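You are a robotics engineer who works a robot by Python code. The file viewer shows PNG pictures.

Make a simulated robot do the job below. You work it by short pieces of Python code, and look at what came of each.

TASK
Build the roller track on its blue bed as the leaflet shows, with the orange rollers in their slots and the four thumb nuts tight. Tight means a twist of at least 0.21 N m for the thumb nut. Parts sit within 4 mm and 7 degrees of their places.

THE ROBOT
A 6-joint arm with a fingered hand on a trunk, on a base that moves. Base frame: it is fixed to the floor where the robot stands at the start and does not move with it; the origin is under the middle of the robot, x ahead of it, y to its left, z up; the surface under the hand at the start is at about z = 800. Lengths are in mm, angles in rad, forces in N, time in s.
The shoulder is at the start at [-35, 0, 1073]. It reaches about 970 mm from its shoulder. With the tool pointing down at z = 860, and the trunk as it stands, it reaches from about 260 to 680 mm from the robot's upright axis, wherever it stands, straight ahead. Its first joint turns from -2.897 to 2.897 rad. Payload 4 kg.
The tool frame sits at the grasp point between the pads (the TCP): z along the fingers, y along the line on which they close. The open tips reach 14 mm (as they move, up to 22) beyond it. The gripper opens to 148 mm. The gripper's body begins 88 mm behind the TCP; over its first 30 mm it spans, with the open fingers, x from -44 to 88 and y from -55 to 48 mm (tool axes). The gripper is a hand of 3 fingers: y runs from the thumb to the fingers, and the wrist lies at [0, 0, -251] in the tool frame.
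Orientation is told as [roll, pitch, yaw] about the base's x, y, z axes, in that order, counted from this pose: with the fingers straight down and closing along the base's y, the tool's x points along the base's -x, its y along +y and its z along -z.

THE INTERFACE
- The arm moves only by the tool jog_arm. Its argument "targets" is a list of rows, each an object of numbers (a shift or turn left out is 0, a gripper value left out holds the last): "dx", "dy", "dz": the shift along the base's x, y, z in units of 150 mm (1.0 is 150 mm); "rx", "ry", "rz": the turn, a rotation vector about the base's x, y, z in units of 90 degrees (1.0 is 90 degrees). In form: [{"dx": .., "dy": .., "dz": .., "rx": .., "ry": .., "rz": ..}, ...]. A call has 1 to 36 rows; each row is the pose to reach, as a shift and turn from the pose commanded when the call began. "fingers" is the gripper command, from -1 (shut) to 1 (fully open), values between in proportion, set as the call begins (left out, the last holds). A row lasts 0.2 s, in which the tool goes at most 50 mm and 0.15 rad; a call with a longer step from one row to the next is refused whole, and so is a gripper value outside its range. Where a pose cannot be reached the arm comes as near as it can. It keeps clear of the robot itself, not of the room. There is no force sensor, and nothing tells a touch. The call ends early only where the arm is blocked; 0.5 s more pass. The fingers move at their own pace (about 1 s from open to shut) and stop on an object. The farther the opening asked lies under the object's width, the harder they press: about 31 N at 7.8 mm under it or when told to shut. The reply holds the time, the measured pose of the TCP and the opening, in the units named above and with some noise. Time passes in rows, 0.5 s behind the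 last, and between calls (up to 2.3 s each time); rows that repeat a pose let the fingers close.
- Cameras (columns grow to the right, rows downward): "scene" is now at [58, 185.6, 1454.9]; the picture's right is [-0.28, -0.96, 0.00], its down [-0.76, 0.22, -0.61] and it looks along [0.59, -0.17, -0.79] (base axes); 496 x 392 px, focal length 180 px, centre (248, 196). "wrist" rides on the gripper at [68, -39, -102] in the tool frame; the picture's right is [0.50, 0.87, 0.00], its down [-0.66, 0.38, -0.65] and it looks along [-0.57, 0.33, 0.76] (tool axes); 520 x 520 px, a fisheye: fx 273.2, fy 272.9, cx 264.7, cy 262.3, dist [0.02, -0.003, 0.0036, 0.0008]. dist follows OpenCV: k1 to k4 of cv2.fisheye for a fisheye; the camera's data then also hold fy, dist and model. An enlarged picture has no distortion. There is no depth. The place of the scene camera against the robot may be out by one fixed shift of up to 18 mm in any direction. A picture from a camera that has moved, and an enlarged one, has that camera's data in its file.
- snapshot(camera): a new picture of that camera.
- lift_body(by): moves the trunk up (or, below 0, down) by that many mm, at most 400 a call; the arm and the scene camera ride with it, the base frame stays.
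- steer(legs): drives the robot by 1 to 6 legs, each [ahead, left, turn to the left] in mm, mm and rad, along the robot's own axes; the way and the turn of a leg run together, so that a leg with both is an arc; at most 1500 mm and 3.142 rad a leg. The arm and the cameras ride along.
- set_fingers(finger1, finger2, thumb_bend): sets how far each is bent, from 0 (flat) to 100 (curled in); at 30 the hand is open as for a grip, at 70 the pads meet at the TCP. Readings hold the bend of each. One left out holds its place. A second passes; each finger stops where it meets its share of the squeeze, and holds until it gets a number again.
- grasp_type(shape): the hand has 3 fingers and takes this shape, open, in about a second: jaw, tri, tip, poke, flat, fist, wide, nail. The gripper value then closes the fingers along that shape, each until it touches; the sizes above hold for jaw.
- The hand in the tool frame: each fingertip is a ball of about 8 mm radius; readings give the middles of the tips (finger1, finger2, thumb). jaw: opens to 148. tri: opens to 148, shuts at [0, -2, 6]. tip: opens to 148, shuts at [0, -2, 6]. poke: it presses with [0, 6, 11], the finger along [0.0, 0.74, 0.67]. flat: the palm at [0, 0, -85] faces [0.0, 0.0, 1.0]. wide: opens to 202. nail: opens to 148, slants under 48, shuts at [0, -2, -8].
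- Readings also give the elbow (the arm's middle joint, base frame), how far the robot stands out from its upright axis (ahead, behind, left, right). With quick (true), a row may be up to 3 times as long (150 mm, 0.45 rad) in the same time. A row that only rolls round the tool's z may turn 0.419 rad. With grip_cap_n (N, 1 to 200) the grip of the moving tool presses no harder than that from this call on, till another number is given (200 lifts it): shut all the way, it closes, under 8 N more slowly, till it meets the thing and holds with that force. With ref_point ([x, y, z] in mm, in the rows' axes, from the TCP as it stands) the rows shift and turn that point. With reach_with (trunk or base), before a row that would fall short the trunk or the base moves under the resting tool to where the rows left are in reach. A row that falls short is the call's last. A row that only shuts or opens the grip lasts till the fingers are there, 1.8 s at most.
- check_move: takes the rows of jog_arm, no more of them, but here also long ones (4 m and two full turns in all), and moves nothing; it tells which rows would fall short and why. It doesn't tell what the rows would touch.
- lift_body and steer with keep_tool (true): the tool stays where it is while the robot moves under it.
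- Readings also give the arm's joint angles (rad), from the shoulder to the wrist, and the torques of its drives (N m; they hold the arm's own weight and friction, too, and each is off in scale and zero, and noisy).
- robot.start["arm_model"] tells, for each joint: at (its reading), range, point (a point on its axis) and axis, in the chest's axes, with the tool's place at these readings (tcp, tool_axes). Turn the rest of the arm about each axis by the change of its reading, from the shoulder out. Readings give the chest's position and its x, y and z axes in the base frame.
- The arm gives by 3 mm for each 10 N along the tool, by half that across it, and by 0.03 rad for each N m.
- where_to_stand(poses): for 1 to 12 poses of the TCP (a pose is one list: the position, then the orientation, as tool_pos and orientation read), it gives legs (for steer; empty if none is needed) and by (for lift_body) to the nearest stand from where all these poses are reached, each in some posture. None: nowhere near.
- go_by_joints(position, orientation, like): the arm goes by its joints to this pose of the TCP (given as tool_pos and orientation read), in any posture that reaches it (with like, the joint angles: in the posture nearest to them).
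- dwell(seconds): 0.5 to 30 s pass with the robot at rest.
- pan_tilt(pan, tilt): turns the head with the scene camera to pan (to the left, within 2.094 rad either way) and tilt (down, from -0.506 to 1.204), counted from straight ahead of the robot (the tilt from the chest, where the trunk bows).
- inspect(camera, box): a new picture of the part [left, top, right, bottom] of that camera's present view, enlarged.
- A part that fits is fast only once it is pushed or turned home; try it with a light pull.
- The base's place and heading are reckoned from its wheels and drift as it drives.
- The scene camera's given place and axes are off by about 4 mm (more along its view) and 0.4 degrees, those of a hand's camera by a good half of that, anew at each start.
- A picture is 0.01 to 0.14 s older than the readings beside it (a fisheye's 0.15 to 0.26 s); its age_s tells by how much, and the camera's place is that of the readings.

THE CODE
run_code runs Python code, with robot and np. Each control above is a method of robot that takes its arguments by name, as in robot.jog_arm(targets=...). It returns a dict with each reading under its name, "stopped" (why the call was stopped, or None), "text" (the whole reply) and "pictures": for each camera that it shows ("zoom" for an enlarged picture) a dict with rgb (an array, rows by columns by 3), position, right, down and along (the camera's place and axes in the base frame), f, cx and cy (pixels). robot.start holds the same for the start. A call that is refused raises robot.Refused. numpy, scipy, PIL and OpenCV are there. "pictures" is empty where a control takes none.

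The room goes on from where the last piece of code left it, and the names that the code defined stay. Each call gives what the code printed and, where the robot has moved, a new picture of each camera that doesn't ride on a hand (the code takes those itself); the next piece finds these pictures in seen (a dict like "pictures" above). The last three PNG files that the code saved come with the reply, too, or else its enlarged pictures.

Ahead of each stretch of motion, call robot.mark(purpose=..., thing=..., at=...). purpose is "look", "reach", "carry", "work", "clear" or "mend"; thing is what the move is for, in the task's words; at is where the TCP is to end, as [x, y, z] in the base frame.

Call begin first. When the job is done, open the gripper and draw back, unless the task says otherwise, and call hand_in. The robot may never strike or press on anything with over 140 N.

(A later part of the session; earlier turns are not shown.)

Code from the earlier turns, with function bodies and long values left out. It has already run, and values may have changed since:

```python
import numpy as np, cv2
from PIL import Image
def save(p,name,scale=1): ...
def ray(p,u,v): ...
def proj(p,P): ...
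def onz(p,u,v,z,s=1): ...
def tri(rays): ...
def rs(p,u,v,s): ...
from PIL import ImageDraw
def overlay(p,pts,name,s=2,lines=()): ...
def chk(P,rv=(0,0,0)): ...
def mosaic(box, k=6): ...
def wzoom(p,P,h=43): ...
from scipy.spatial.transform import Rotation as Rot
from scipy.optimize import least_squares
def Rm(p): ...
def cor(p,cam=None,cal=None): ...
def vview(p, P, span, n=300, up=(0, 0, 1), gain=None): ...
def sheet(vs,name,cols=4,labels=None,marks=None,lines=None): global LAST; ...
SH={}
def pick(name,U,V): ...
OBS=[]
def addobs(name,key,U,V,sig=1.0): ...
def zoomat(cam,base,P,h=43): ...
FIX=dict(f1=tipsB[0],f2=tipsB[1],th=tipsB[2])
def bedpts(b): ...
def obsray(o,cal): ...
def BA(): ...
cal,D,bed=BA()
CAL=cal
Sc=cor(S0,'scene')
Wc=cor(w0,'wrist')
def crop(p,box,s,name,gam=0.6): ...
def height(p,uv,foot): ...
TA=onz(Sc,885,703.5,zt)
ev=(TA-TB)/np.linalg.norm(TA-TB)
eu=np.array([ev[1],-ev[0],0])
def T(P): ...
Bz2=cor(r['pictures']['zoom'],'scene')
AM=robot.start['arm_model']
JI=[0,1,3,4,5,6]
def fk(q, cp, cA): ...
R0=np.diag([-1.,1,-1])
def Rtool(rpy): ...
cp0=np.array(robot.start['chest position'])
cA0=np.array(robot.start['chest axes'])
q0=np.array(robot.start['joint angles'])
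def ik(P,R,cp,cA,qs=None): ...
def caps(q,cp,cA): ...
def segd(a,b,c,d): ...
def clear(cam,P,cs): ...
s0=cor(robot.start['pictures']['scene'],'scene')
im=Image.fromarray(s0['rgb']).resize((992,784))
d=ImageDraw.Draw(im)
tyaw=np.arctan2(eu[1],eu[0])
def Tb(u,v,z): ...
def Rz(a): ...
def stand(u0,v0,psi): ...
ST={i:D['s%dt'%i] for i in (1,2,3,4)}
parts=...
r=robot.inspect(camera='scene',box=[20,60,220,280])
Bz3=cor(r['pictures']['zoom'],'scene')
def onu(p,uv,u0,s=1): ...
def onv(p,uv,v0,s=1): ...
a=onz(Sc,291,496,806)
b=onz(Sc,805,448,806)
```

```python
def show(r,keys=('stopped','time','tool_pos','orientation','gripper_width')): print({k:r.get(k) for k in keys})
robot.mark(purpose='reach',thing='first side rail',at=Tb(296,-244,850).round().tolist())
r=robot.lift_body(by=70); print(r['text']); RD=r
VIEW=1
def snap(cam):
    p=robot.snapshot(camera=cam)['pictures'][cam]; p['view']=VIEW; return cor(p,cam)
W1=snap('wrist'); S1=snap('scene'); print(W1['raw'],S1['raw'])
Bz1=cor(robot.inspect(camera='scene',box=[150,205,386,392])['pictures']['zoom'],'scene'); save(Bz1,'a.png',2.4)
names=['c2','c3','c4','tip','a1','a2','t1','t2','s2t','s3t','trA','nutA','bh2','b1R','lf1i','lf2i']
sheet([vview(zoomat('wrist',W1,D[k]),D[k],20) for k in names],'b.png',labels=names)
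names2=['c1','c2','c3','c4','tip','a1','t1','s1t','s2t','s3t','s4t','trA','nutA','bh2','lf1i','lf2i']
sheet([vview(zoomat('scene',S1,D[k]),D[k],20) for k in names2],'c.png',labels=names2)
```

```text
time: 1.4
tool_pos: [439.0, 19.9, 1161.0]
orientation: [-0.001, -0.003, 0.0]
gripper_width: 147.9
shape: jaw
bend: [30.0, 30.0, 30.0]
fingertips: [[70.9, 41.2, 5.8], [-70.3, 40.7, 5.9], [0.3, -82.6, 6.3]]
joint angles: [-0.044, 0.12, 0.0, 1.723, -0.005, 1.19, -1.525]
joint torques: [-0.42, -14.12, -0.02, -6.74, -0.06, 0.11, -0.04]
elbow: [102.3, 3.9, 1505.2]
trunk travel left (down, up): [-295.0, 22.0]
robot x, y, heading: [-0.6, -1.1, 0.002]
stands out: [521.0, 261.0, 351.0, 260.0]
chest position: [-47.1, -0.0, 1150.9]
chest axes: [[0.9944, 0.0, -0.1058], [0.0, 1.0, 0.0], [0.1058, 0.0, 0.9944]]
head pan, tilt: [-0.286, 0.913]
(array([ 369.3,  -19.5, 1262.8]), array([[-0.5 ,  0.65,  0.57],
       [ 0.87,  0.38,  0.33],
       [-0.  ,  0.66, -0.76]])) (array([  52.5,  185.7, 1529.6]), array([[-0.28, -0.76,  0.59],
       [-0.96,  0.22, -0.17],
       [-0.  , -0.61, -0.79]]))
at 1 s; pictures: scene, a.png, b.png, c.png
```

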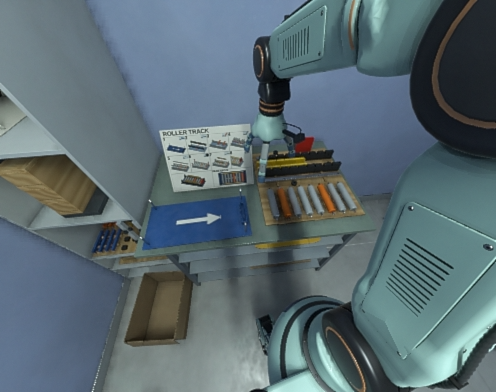

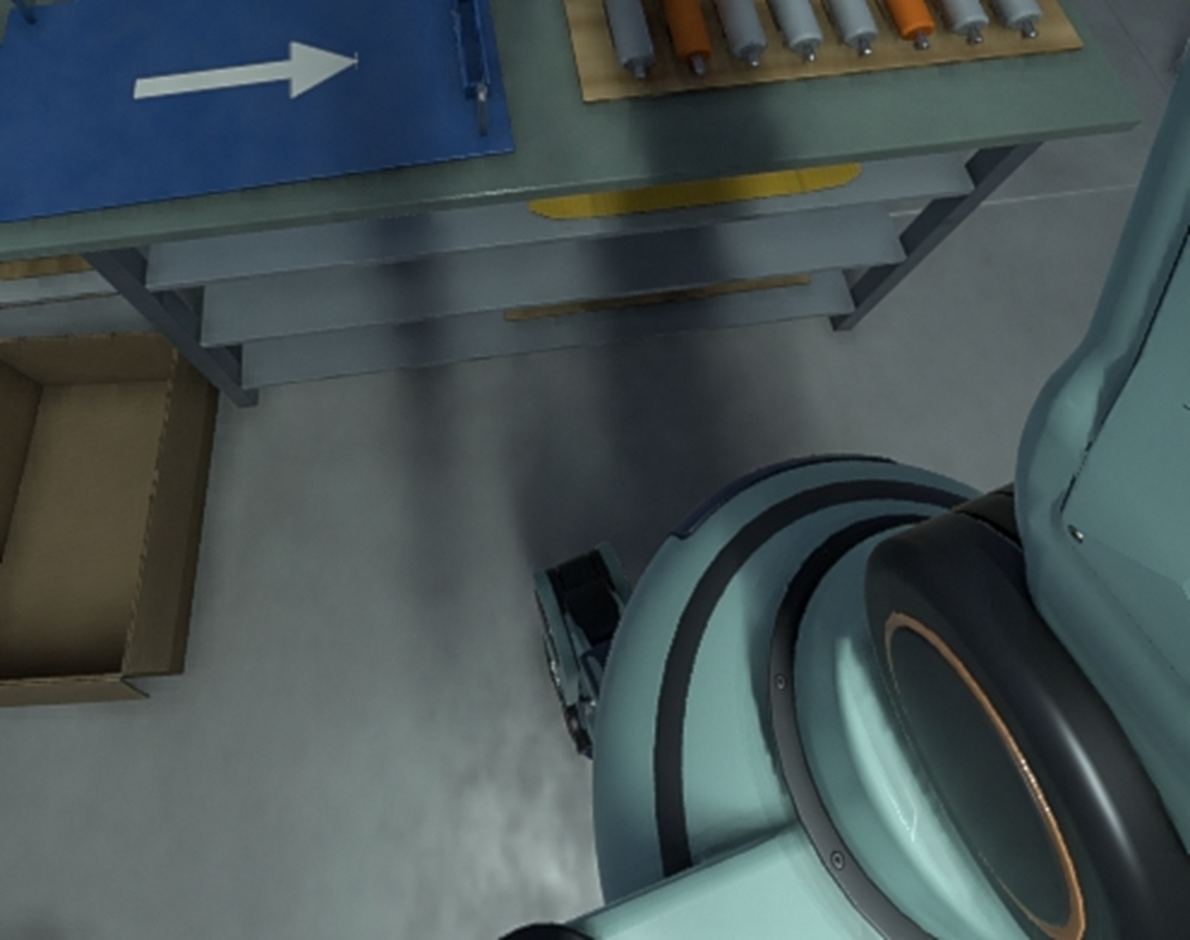

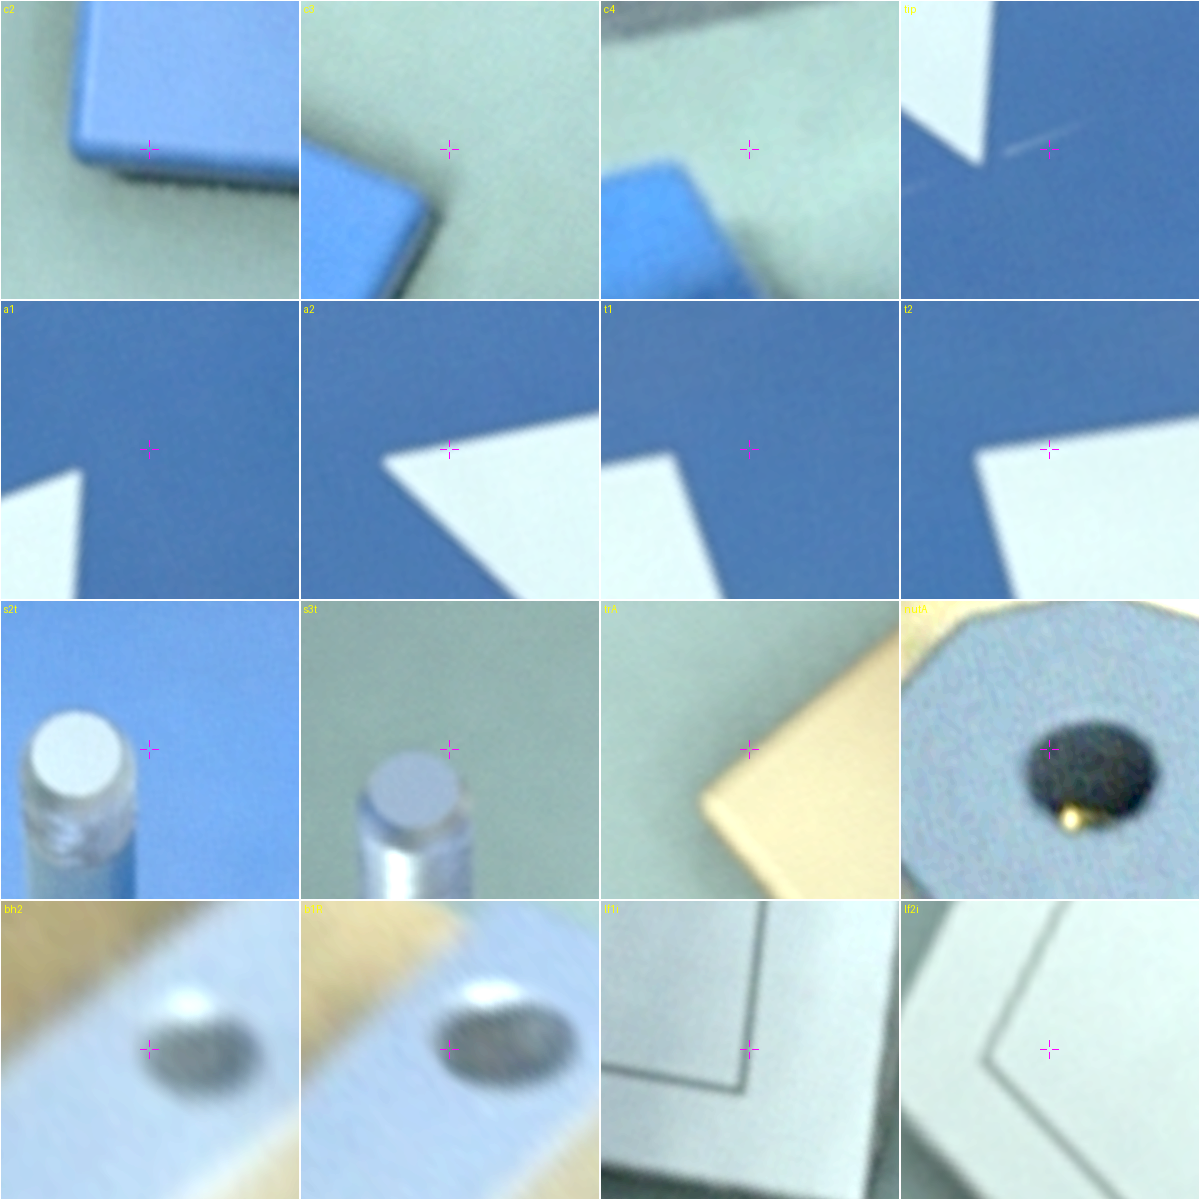

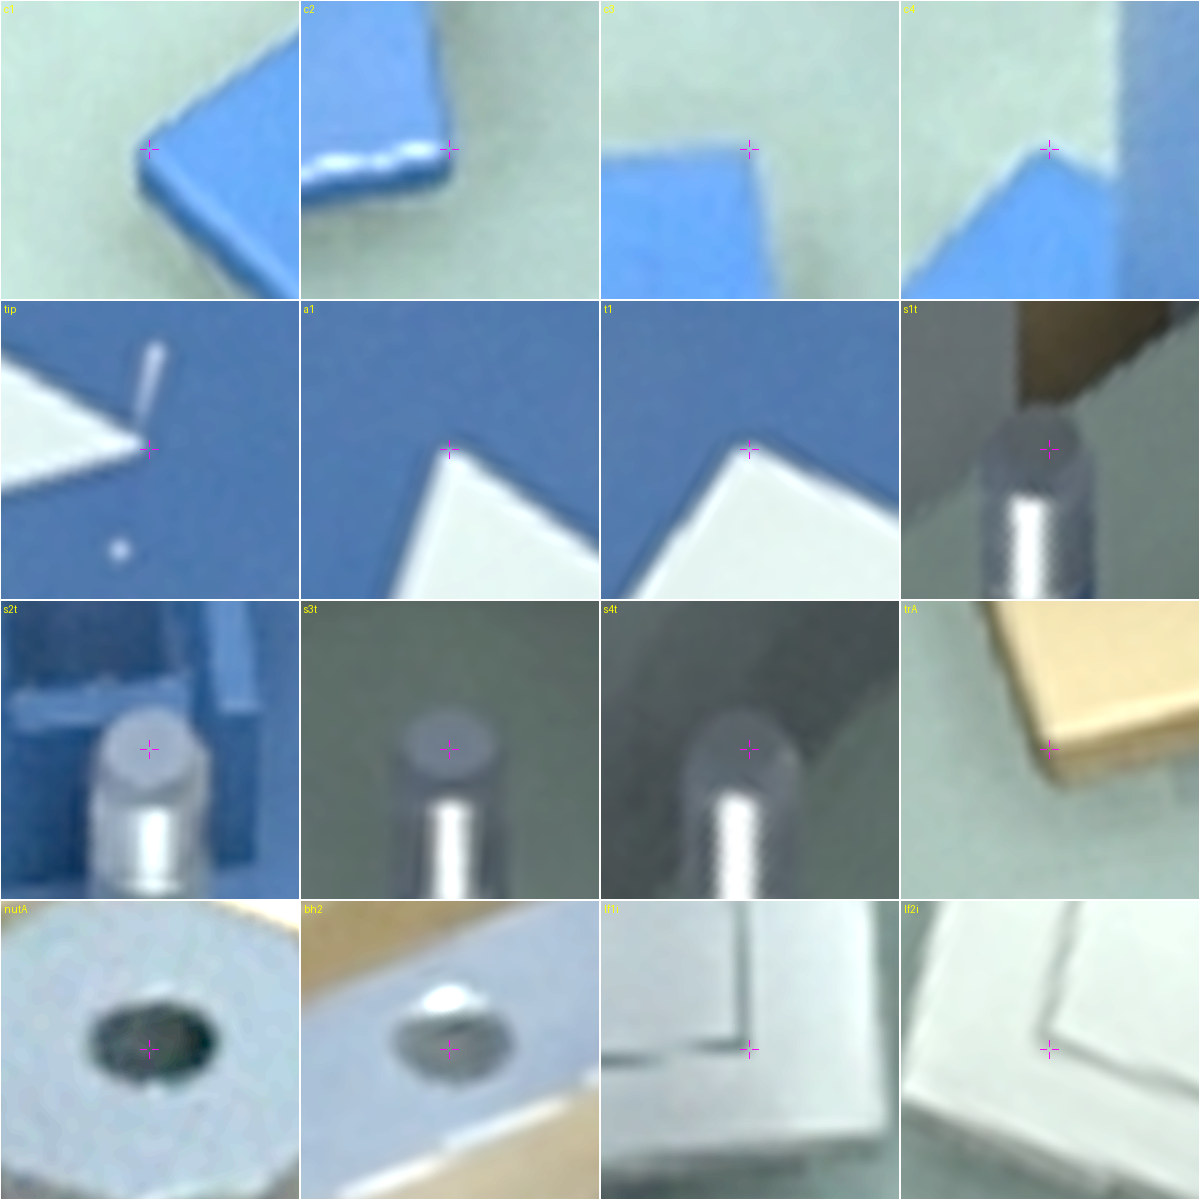

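```python
vs=[]
for i in range(4):
    r=robot.snapshot(camera='wrist'); p=r['pictures']['wrist']; print(r.get('time'),r.get('tool_pos'),r.get('orientation'),p['position'],p['right'].tolist(),p['along'].tolist(),p['age_s'])
    Wn=cor(p,'wrist')
    for k in ('tip','s2t','nutA','lf1i'):
        z=zoomat('wrist',Wn,D[k]); vs.append(vview(z,D[k],20))
    print('  zoom raw',z['raw'][0],z['raw'][1][:,2].tolist())
print(r['text'])
print(W1['raw'][0],W1['raw'][1][:,0].tolist(),W1['raw'][1][:,2].tolist()); print(SH['b.png']['vs'][0]['src']['raw'][0],SH['b.png']['vs'][0]['src']['raw'][1][:,2].tolist())
print(Wc['raw'][0],Wc['raw'][1][:,0].tolist(),Wc['raw'][1][:,2].tolist())
sheet(vs,'a.png')
```

```text
None None None [ 369.3  -19.5 1262.8] [-0.5006, 0.8657, -0.0015] [0.5682, 0.3273, -0.7551] 0.206
  zoom raw [ 369.3  -19.5 1262.8] [0.5681728000476812, 0.3272639712032639, -0.7550350736477389]
None None None [ 369.3  -19.5 1262.8] [-0.5006, 0.8657, -0.0015] [0.5682, 0.3273, -0.7551] 0.206
  zoom raw [ 369.3  -19.5 1262.8] [0.5681728000476812, 0.3272639712032639, -0.7550350736477389]
None None None [ 369.3  -19.5 1262.8] [-0.5006, 0.8657, -0.0015] [0.5682, 0.3273, -0.7551] 0.206
  zoom raw [ 369.3  -19.5 1262.8] [0.5681728000476812, 0.3272639712032639, -0.7550350736477389]
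None None None [ 369.3  -19.5 1262.8] [-0.5006, 0.8657, -0.0015] [0.5682, 0.3273, -0.7551] 0.206
  zoom raw [ 369.3  -19.5 1262.8] [0.5681728000476812, 0.3272639712032639, -0.7550350736477389]
taken
[ 369.3  -19.5 1262.8] [-0.5005562057654225, 0.8657028383429531, -0.0014424127976858817] [0.5681728000476812, 0.3272639712032639, -0.7550350736477389]
[ 369.3  -19.5 1262.8] [0.5681728000476812, 0.3272639712032639, -0.7550350736477389]
[ 371.7  -20.1 1193.3] [-0.4992631043596058, 0.8664485374823343, 0.0018123244557919382] [0.5662954386844493, 0.32789119758810437, -0.7561724926691172]
at 1 s; pictures: a.png
```

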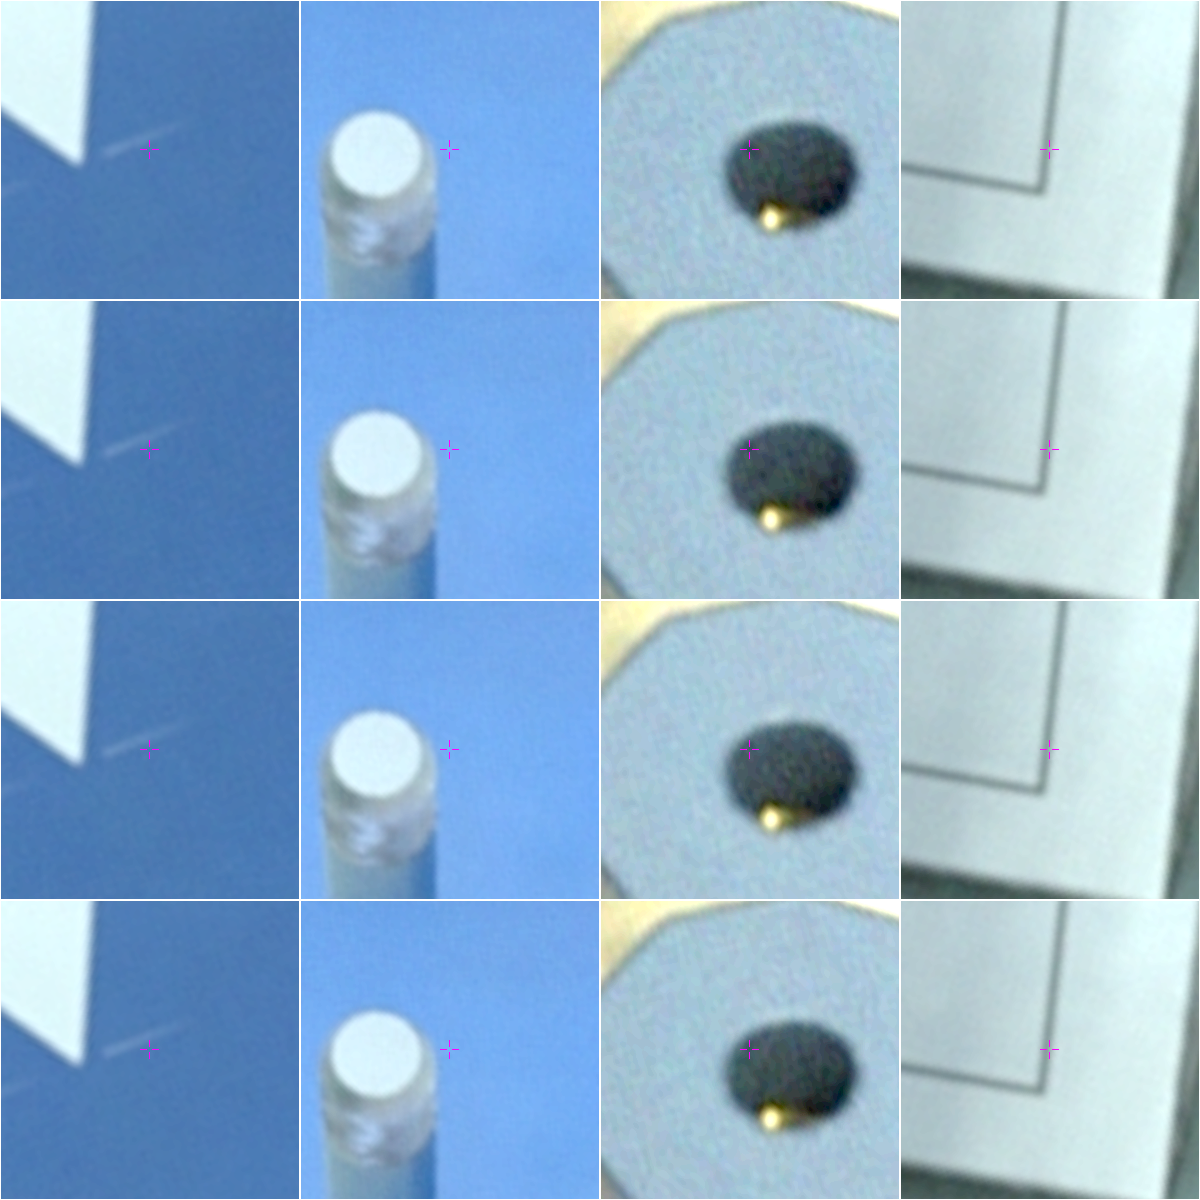

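```python
vs=[]
for i in range(2):
    r=robot.dwell(seconds=0.5); RD=r; print(r['time'],r['tool_pos'],r['orientation'],r['joint angles'],r['chest position'],r['robot x, y, heading'])
    VIEW+=1; Wn=snap('wrist'); print(Wn['raw'][0],Wn['raw'][1][:,0].tolist(),Wn['raw'][1][:,2].tolist(),Wn['age_s'])
    Sn=snap('scene'); print(Sn['raw'][0],Sn['raw'][1][:,2].tolist())
    for k in ('tip','s2t','nutA','lf1i'): vs.append(vview(zoomat('wrist',Wn,D[k]),D[k],20))
    for k in ('tip','s2t','nutA','lf1i'): vs.append(vview(zoomat('scene',Sn,D[k]),D[k],20))
sheet(vs,'a.png')
```

```text
1.9 [440.0, 18.0, 1162.1] [0.0, -0.005, 0.0] [-0.045, 0.119, 0.0, 1.721, -0.005, 1.192, -1.524] [-47.5, -0.1, 1150.4] [-0.7, -1.1, 0.002]
[ 371.   -20.2 1261.7] [-0.5002498729727339, 0.8658806040703703, -0.0009187412556923799] [0.5684914301793683, 0.3276369185051587, -0.7546333834684634] 0.218
[  53.3  185.6 1529.6] [0.5869218040683968, -0.17229986937578928, -0.7910976873447326]
2.4 [440.1, 18.1, 1162.3] [0.0, -0.005, 0.0] [-0.045, 0.119, 0.0, 1.721, -0.005, 1.192, -1.524] [-47.3, -0.1, 1150.4] [-0.7, -1.1, 0.002]
[ 371.1  -20.1 1261.9] [-0.5002887274473681, 0.8658582084963616, -0.0008671612099761724] [0.5684268252343483, 0.32767849853011405, -0.7546639954012974] 0.23
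[  53.6  185.6 1529.6] [0.5868023626550787, -0.17232069971027625, -0.7911817513275813]
at 2 s; pictures: scene, a.png
```

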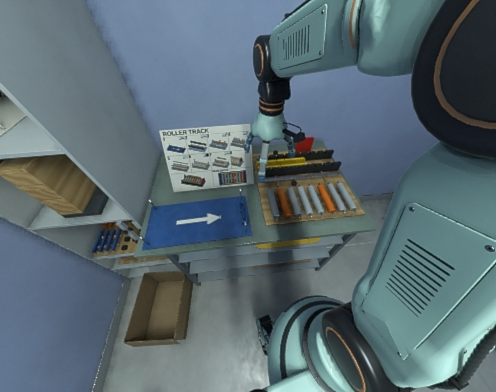

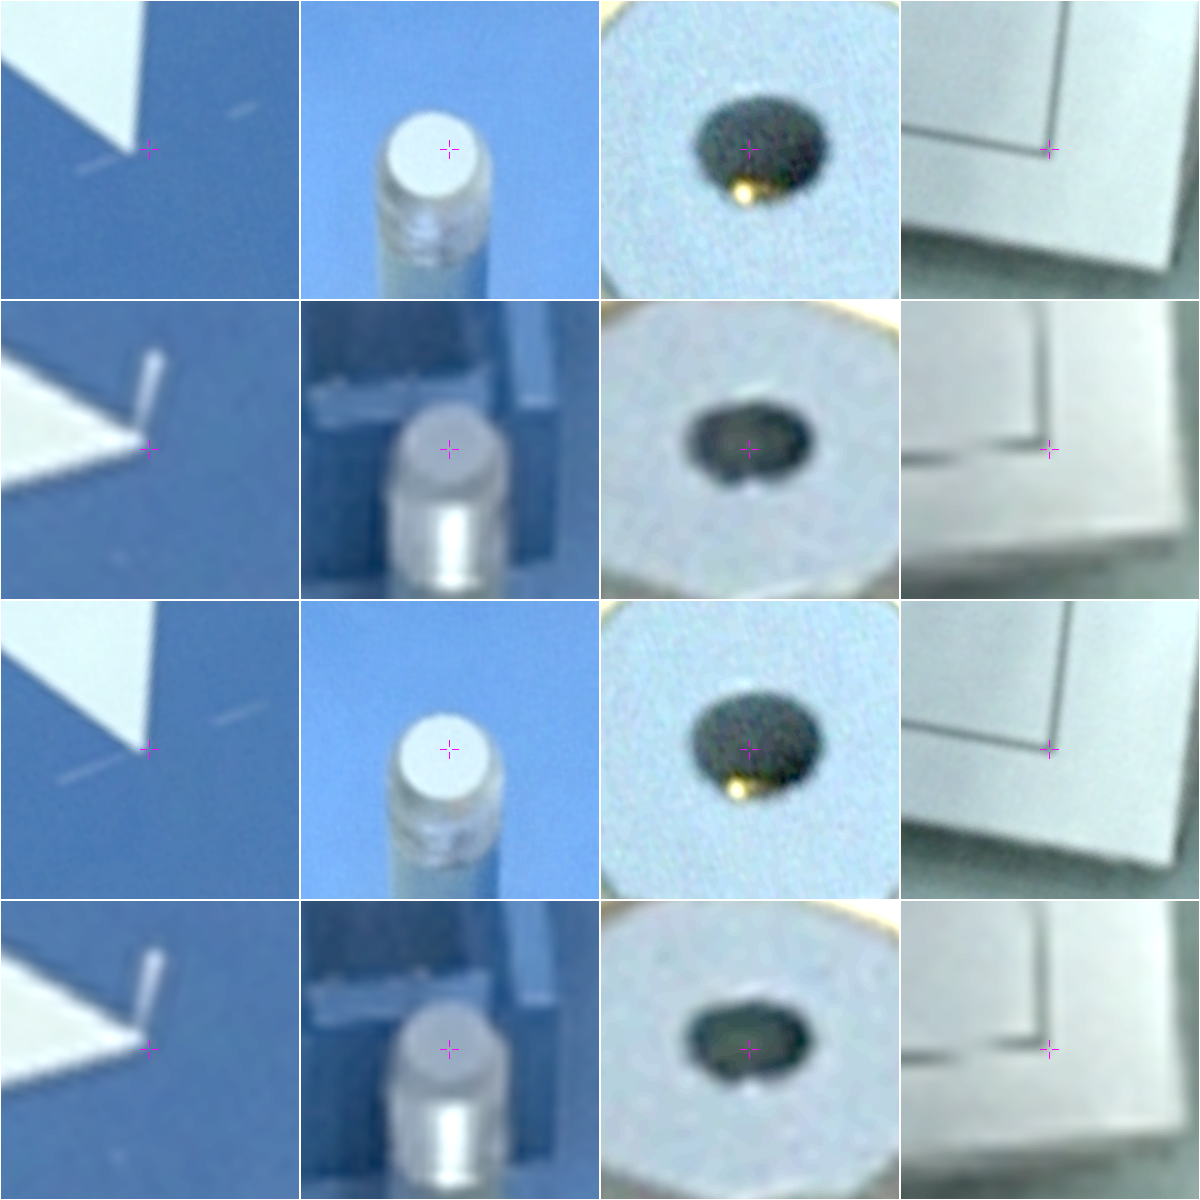

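```python
for k,uv in dict(tip=(146,755),s2t=(443,756),nutA=(757,745),lf1i=(1049,749)).items(): addobs('a.png',k,*uv,sig=0.6)
for k,uv in dict(tip=(146,1041),s2t=(447,1041),nutA=(748,1040),lf1i=(1043,1043)).items(): addobs('a.png',k,*uv,sig=0.7)
S2=mosaic([120,110,380,262]); S2['view']=VIEW; S2=cor(S2,'scene'); S2full=snap('scene')
def leg_to(xy,h,r):
    x,y,h0=r['robot x, y, heading']; th=h-h0; d=Rz(-h0)[:2,:2]@(np.array(xy[:2])-[x,y])
    V=np.eye(2) if abs(th)<1e-4 else np.array([[np.sin(th),-(1-np.cos(th))],[1-np.cos(th),np.sin(th)]])/th
    a=np.linalg.solve(V,d); return [float(a[0]),float(a[1]),float(th)]
L=leg_to(Tb(-298,-50,0),tyaw+np.radians(20),RD); print(L)
r=robot.steer(legs=[L]); print(r['text']); RD=r
```

```text
[101.5086553050295, 2.2709034560671633, 0.17803477749860483]
time: 4.2
tool_pos: [528.3, 107.4, 1161.3]
orientation: [0.0, -0.004, 0.177]
gripper_width: 147.9
shape: jaw
bend: [30.0, 30.0, 30.0]
fingertips: [[70.9, 41.2, 5.8], [-70.3, 40.7, 5.9], [0.3, -82.6, 6.3]]
joint angles: [-0.045, 0.119, 0.0, 1.721, -0.005, 1.192, -1.524]
joint torques: [-0.27, -15.82, -0.41, -6.37, -0.02, 0.09, -0.01]
elbow: [200.8, 34.8, 1505.2]
trunk travel left (down, up): [-295.0, 22.0]
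robot x, y, heading: [94.9, 13.5, 0.176]
stands out: [522.0, 261.0, 351.0, 260.0]
chest position: [53.7, 4.0, 1149.5]
chest axes: [[0.9787, 0.1757, -0.1063], [-0.1767, 0.9843, 0.0], [0.1047, 0.0188, 0.9943]]
head pan, tilt: [-0.286, 0.913]
at 4 s; pictures: scene, 226_zoom.png, 227_zoom.png, 228_zoom.png
```

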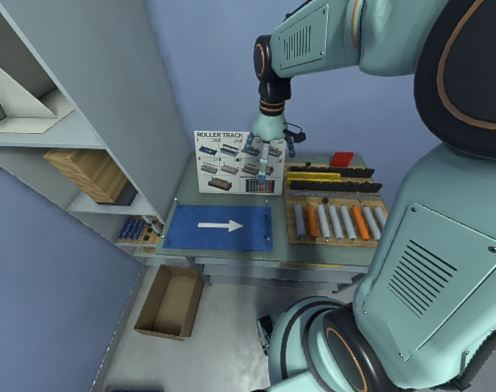

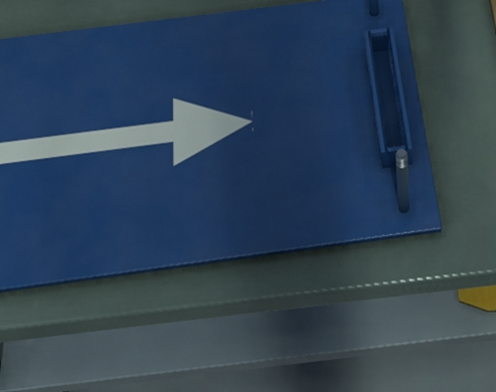

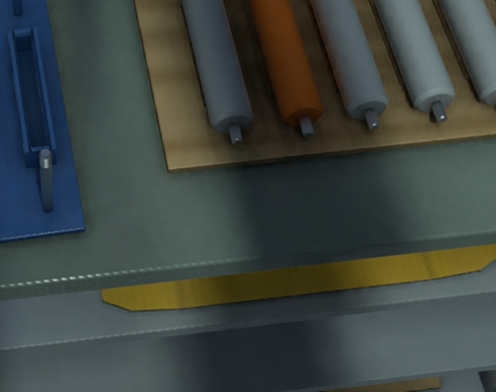

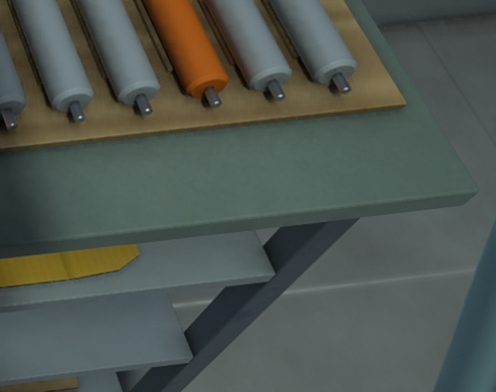

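```python
r=robot.dwell(seconds=1.0); RD=r; print(r['time'],r['tool_pos'],r['orientation'],r['chest position'],r['robot x, y, heading'])
for o in OBS: o['ep']=0
VIEW+=1; Wn=snap('wrist'); Sn=snap('scene'); print(Wn['raw'][0],Sn['raw'][0])
S3=mosaic([150,122,400,268]); S3['view']=VIEW; S3=cor(S3,'scene'); S3full=Sn; save(S3,'a.png')
names=['c1','c2','c3','c4','tip','a1','a2','t1','t2','s1t','s2t','s3t','s4t','trA','nutA','bh2','b1R','lf1i','lf2i','s1b']
sheet([vview(S3,D[k],24,240) for k in names],'b.png',cols=5,labels=names)
sheet([vview(zoomat('wrist',Wn,D[k]),D[k],24,240) for k in names],'c.png',cols=5,labels=names)
```

```text
5.2 [529.9, 108.6, 1162.0] [0.0, -0.004, 0.177] [53.4, 2.9, 1150.7] [95.1, 13.5, 0.176]
[ 469.1   59.7 1263.3] [ 119.7  204.  1529.6]
at 5 s; pictures: scene, a.png, b.png, c.png
```

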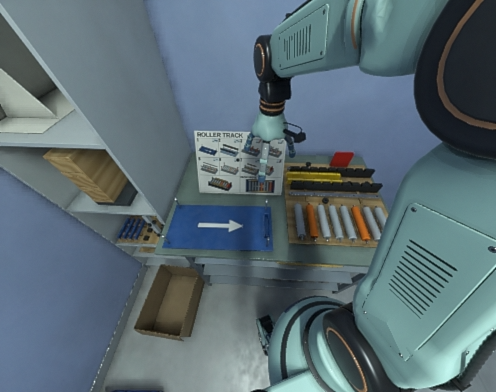

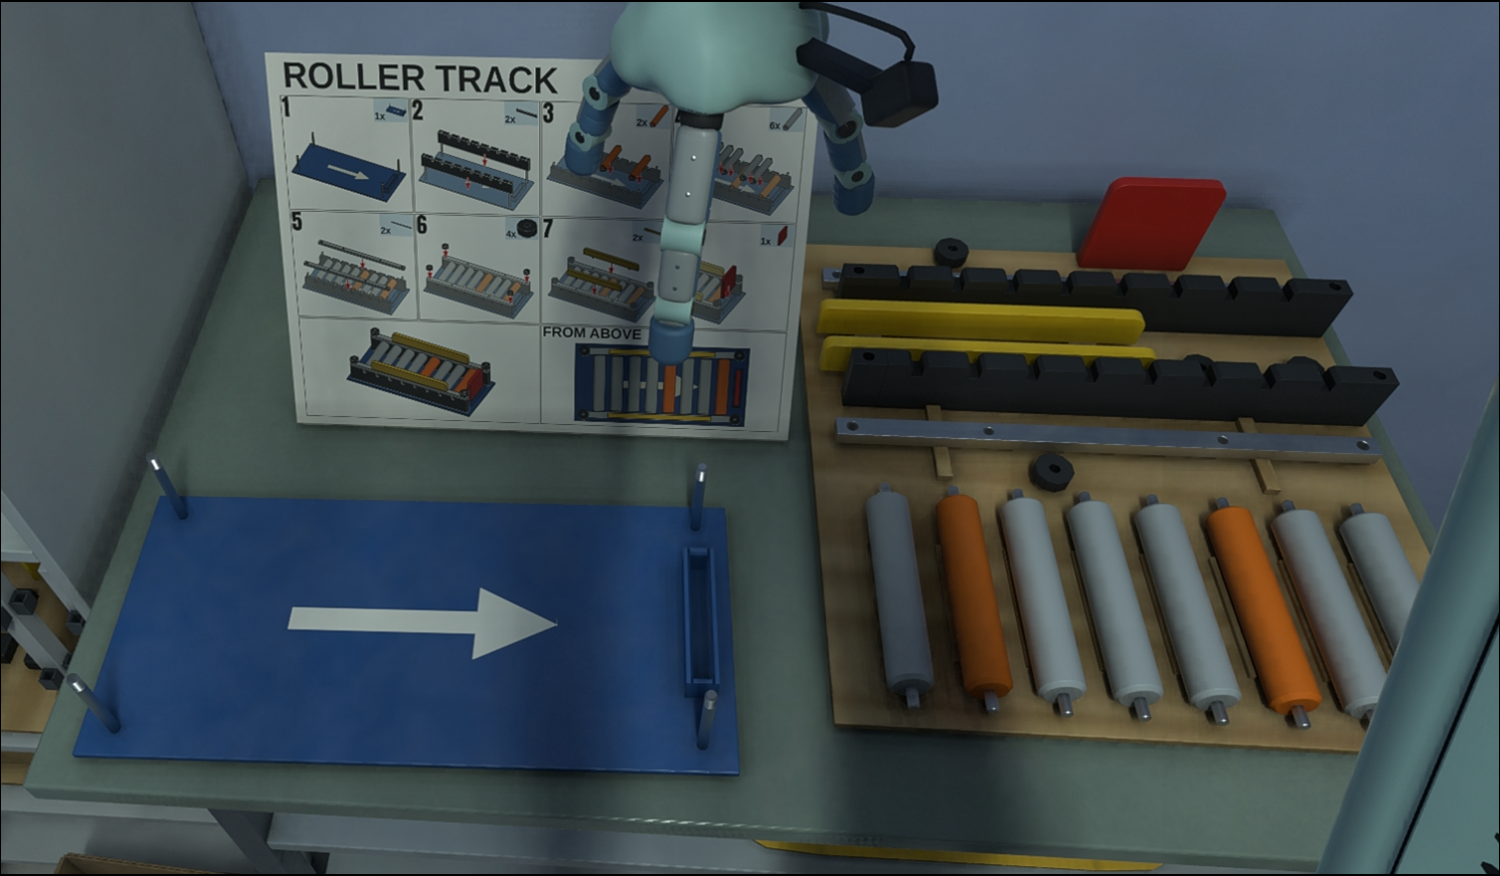

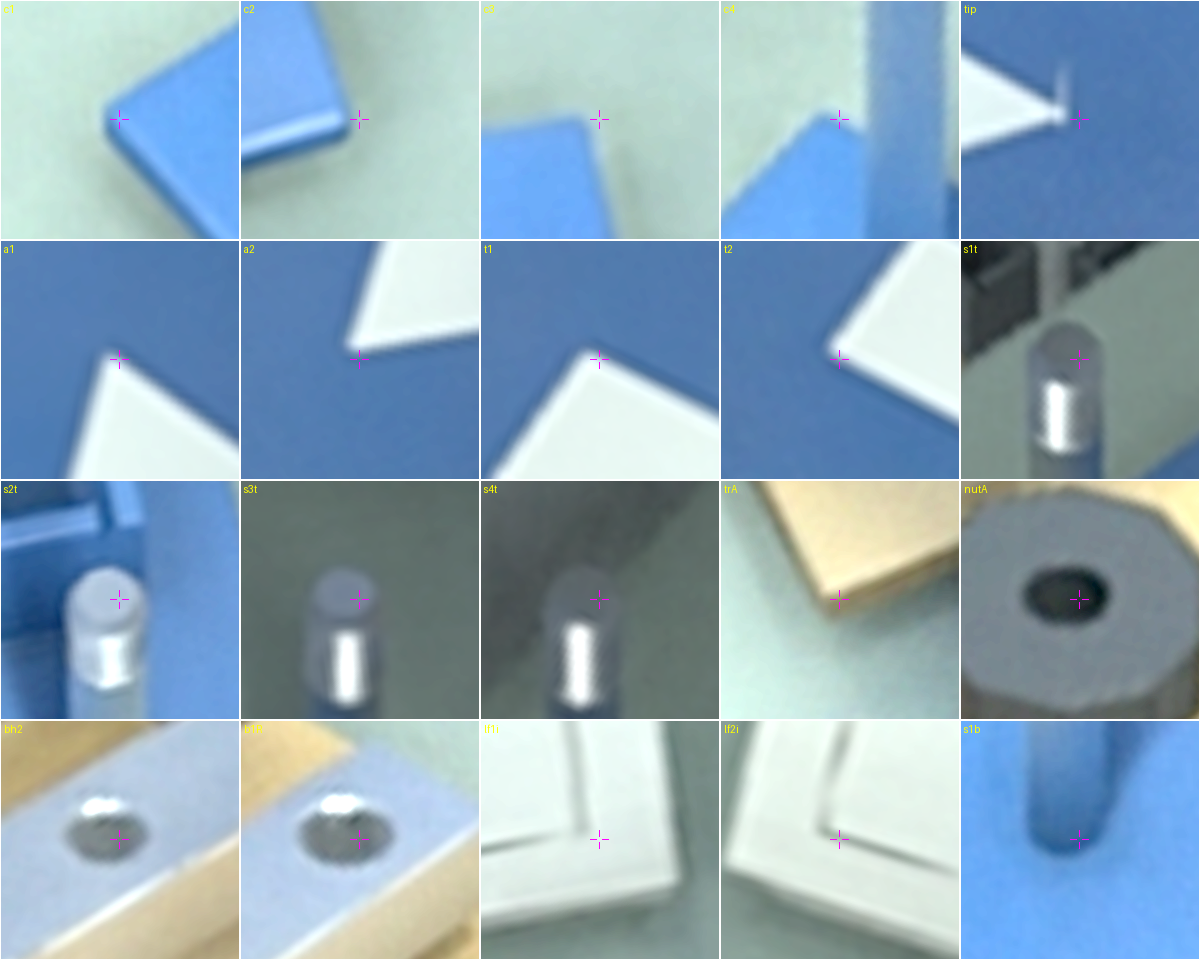

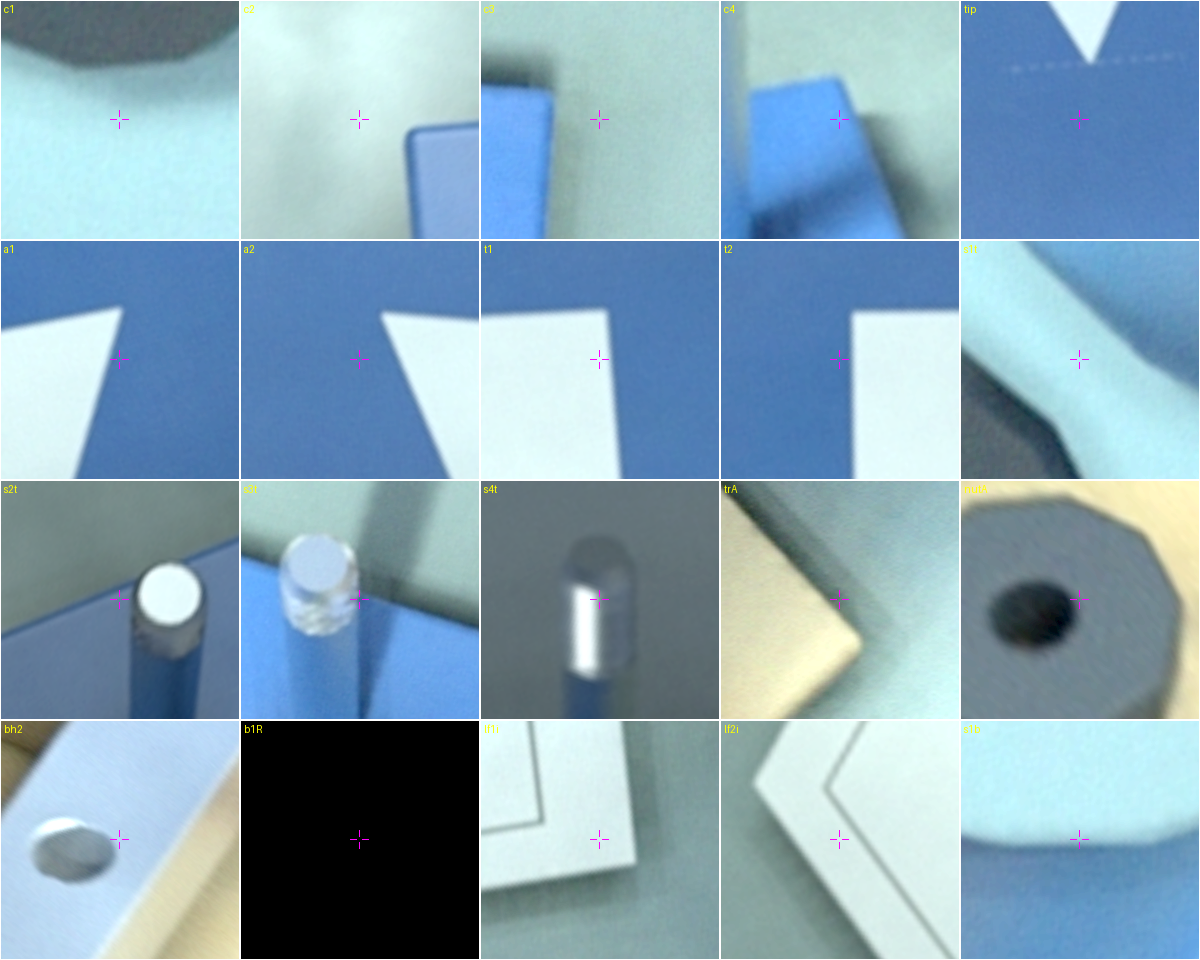

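```python
ow=[o for o in OBS if o['cam']=='wrist']; os_=[o for o in OBS if o['cam']=='scene']
w_0,w_2,s_0,s_2=ow[0]['raw'],ow[-1]['raw'],os_[0]['raw'],os_[-1]['raw']
def rv(A): return Rot.from_matrix(A).as_rotvec()
np.set_printoptions(precision=4)
print('wrist turn 0->2',rv(w_2[1]@w_0[1].T),'2->3',rv(Wn['raw'][1]@w_2[1].T))
print('scene turn 0->2',rv(s_2[1]@s_0[1].T),'2->3',rv(Sn['raw'][1]@s_2[1].T))
Rr=Sn['raw'][1]@s_2[1].T
print('rel pos change',(Wn['raw'][0]-Sn['raw'][0])-Rr@(w_2[0]-s_2[0]))
print('chest pred',Sn['raw'][0]+Rr@(np.array([-47.3,-0.1,1150.4])-s_2[0]),'tool pred',Sn['raw'][0]+Rr@(np.array([440.1,18.1,1162.3])-s_2[0]),'base pred',Sn['raw'][0]+Rr@(np.array([-0.7,-1.1,0])-s_2[0]))
print(fk(np.array(RD['joint angles']),np.array(RD['chest position']),np.array(RD['chest axes']))[:2])
print(RD['text'])
print(RD['joint angles'])
np.set_printoptions(precision=2)
print(chk([0,0,0]) if 0 else robot.check_move(targets=[dict(dx=0)])['text'])
```

```text
wrist turn 0->2 [-0.0012 -0.0033  0.0012] 2->3 [ 0.0007 -0.0023  0.1778]
scene turn 0->2 [-0.     -0.0001 -0.    ] 2->3 [-0.      0.0001  0.1778]
rel pos change [0.5456 2.0291 1.4133]
chest pred [  53.2045    3.3682 1150.4125] tool pred [ 529.7069  107.4654 1162.2811] base pred [99.1821 10.5738  0.0096]
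(array([ 528.7667,  107.7925, 1161.6568]), array([[-0.9842, -0.1767,  0.0027],
       [-0.1767,  0.9842,  0.0007],
       [-0.0027,  0.0003, -1.    ]]))
time: 5.2
tool_pos: [529.9, 108.6, 1162.0]
orientation: [0.0, -0.004, 0.177]
gripper_width: 147.9
shape: jaw
bend: [30.0, 30.0, 30.0]
fingertips: [[70.9, 41.2, 5.8], [-70.3, 40.7, 5.9], [0.3, -82.6, 6.3]]
joint angles: [-0.045, 0.119, 0.0, 1.721, -0.005, 1.192, -1.524]
joint torques: [-0.11, -15.14, -0.83, -6.49, -0.06, 0.08, 0.06]
elbow: [200.8, 34.8, 1505.2]
trunk travel left (down, up): [-295.0, 22.0]
robot x, y, heading: [95.1, 13.5, 0.176]
stands out: [522.0, 260.0, 351.0, 260.0]
chest position: [53.4, 2.9, 1150.7]
chest axes: [[0.9786, 0.1758, -0.1066], [-0.1768, 0.9842, 0.0], [0.1049, 0.0189, 0.9943]]
head pan, tilt: [-0.286, 0.913]
[-0.045, 0.119, 0.0, 1.721, -0.005, 1.192, -1.524]
every row is in reach
fingertips at the last pose, as now bent (base frame): [[451.0, 136.0, 1156.0], [591.0, 161.0, 1156.0], [543.0, 28.0, 1156.0]]
at 5 s; pictures: scene
```

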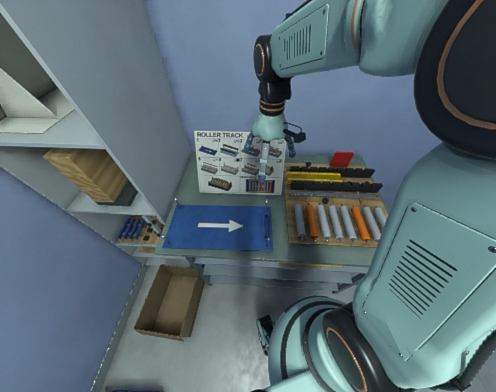

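```python
for k,uv in dict(c1=(106,112),c2=(344,114),c3=(583,113),c4=(824,111),tip=(1066,112),a1=(107,349),a2=(346,351),t1=(586,349),t2=(826,349),s1t=(1066,347),s2t=(106,594),s3t=(345,592),s4t=(584,590),trA=(826,596),nutA=(1066,595),bh2=(106,832),b1R=(345,832),lf1i=(583,832),lf2i=(824,831),s1b=(1065,825)).items(): addobs('b.png',k,*uv)
for k,uv in dict(c2=(410,131),c3=(551,90),c4=(840,75),tip=(1091,66),a1=(123,306),a2=(380,311),t1=(607,309),t2=(852,311),s2t=(169,594),s3t=(319,563),s4t=(601,556),trA=(862,645),nutA=(1033,614),bh2=(73,851),lf1i=(542,821),lf2i=(826,789)).items(): addobs('c.png',k,*uv,sig=0.7)
EP=1
for o in OBS: o.setdefault('ep',1)
def obsray2(o,cal,eps,vn):
    c=cal[o['cam']]; p,R=o['raw']; d=Rot.from_rotvec(c[3:]).apply(o['d']); p=p+R@c[:3]; d=R@d
    if o['cam']=='wrist' and o['view'] in vn:
        n=vn[o['view']]; p=p+n[:3]; d=d+np.cross(n[3:],d)
    if o['ep'] in eps:
        e=eps[o['ep']]; Rr=Rz(e[2]); p=Rr@p+[e[0],e[1],0]; d=Rr@d
    return p,d
EXTRA=[]; FIXV={}
def BA(verbose=True):
    global CAL,D,bed,EPS,VN
    bk=set(bedpts(bed)); cnt={}
    for o in OBS: cnt[o['key']]=cnt.get(o['key'],0)+1
    keys=[k for k in cnt if k not in bk and k not in FIX and (cnt[k]>1 or k in ZPRI)]
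    P0=[D[k] if k in D else (tri([obsray2(o,CAL,EPS,VN) for o in OBS if o['key']==k])[0] if cnt[k]>1 else np.array([600,0,830.])) for k in keys]
    use=[o for o in OBS if o['key'] in bk or o['key'] in FIX or o['key'] in keys]
    views=sorted({o['view'] for o in use if o['cam']=='wrist'}); epl=sorted({o['ep'] for o in use if o['ep']!=EP}); nv=len(views); ne=len(epl); i0=21+6*nv+3*ne
    ki={k:i for i,k in enumerate(keys)}
    isw=np.array([o['cam']=='wrist' for o in use]); Rraw=np.array([o['raw'][1] for o in use]); praw=np.array([o['raw'][0] for o in use]); dd=np.array([o['d'] for o in use]); sg=np.array([o['sig'] for o in use])
    vi=np.array([views.index(o['view']) if o['cam']=='wrist' else nv for o in use]); ei=np.array([epl.index(o['ep']) if o['ep']!=EP and o['key'] not in FIX else ne for o in use])
    def unpack(x):
        cal={'scene':x[:6],'wrist':x[6:12]}; Dd=bedpts(x[12:21]); Dd.update(FIX); Dd.update({k:x[i0+3*i:i0+3+3*i] for i,k in enumerate(keys)})
        return cal,Dd,x[21:21+6*nv].reshape(nv,6),x[21+6*nv:i0].reshape(ne,3)
    def geo(x):
        cal,Dd,vn,ep=unpack(x); c=np.where(isw[:,None],cal['wrist'],cal['scene']); d=dd+np.cross(c[:,3:],dd)+0.5*np.cross(c[:,3:],np.cross(c[:,3:],dd))
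        p=praw+np.einsum('nij,nj->ni',Rraw,c[:,:3]); d=np.einsum('nij,nj->ni',Rraw,d); n=np.vstack([vn,np.zeros(6)])[vi]; p=p+n[:,:3]; d=d+np.cross(n[:,3:],d)
        e=np.vstack([ep,np.zeros(3)])[ei]; Rr=Rot.from_rotvec(np.c_[0*e[:,:2],e[:,2]]); p=Rr.apply(p)+np.c_[e[:,:2],0*e[:,0]]; d=Rr.apply(d)
        return np.array([Dd[o['key']] for o in use])-p,d,Dd,vn,ep
    def res(x):
        q,d,Dd,vn,ep=geo(x); r=[x[:3]/10,x[3:6]/0.007,x[6:9]/2.0,x[9:12]/0.004,(vn/[1,1,1,.002,.002,.002]).ravel(),(ep/[5,5,.01]).ravel()]
        r.append((np.cross(q/np.linalg.norm(q,axis=1)[:,None],d)/(0.0004*sg[:,None])).ravel())
        r.append([(Dd[k][2]-x[15]-0.2)/0.2 for k in('tip','a1','a2','t1','t2')])
        r.append([(Dd[k][2]-Dd[z[0]][2]-z[1])/z[2] for k,z in ZPRI.items() if k in Dd and z[0] in Dd])
        return np.concatenate(r)
    x0=np.concatenate([CAL['scene'],CAL['wrist'],bed]+[VN.get(v,np.zeros(6)) for v in views]+[EPS.get(e,np.zeros(3)) for e in epl]+P0)
    s=least_squares(res,x0,x_scale='jac',loss='soft_l1',f_scale=2.); cal,Dd,vn,ep=unpack(s.x); sd=np.sqrt(np.diag(np.linalg.inv(s.jac.T@s.jac)))
    CAL=cal; D=dict(D); D.update(Dd); bed=s.x[12:21]; VN=dict(zip(views,vn)); EPS=dict(zip(epl,ep))
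    if verbose:
        print('cost',round(s.cost,1),len(s.fun)); print(cal['scene'][:3],np.degrees(cal['scene'][3:]),cal['wrist'][:3],np.degrees(cal['wrist'][3:])); print('bed',bed,np.degrees(bed[2])); print('sd',sd[:21])
        for v in views: print('view',v,VN[v][:3],VN[v][3:]*1000)
        print(EPS); q,d,*_=geo(s.x); e=np.linalg.norm(np.cross(q,d),axis=1); print([(o['key'],o['cam'],o['view'],round(x,1)) for o,x in zip(use,e) if x>0.7])
EPS={};VN={};ZPRI={'bh2':('b1R',0,0.3)}
BA()
S3=cor(dict(S3,position=S3['raw'][0],right=S3['raw'][1][:,0],down=S3['raw'][1][:,1],along=S3['raw'][1][:,2]),'scene')
def recor(p):
    q=cor(dict(p,position=p['raw'][0],right=p['raw'][1][:,0],down=p['raw'][1][:,1],along=p['raw'][1][:,2]),p['cam'])
    if p['cam']=='wrist' and p.get('view') in VN:
        n=VN[p['view']]; Rr=Rot.from_rotvec(n[3:]).as_matrix(); q.update(position=q['position']+n[:3],right=Rr@q['right'],down=Rr@q['down'],along=Rr@q['along'])
    return q
Ca=crop(S3,[800,225,1120,500],4,'a.png'); Cb=crop(S3,[1090,165,1410,500],4,'b.png')
for k in ('trA','nutA','bh2','b1R','s1t','s2t','s3t','s4t'): print(k,D[k])
```

```text
cost 48.6 327
[-3.44 12.77  4.36] [ 0.34 -0.35  0.45] [-0.74  0.46 -0.64] [-0.08 -0.05 -0.1 ]
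bed [515.97 294.06  -0.14 805.51 456.96 217.88 408.4  179.35  79.76] -8.204213299186419
sd [1.33 0.79 1.42 0.   0.   0.   0.81 0.73 0.84 0.   0.   0.   0.77 0.68 0.   1.17 1.24 0.62 1.11 0.51 0.27]
view 0 [0.28 0.71 0.01] [-0.61 -1.25  0.28]
view 3 [1.08 0.58 0.77] [ 0.45 -0.15 -0.23]
view 4 [-0.99 -2.57 -0.55] [-0.2   0.81  0.11]
{0: array([-0.57, -0.19,  0.  ])}
[('f1', 'scene', 0, np.float64(1.1)), ('f2', 'scene', 0, np.float64(1.0)), ('th', 'scene', 0, np.float64(1.2)), ('f2', 'wrist', 0, np.float64(1.0))]
trA [403.68   9.87 802.88]
nutA [ 586.62 -212.77  822.42]
bh2 [ 597.34 -357.56  823.91]
b1R [ 578.89 -466.89  823.95]
s1t [456.35 508.97 885.27]
s2t [398.07 104.74 885.27]
s3t [575.58  79.15 885.27]
s4t [633.86 483.37 885.27]
at 5 s; pictures: a.png, b.png
```

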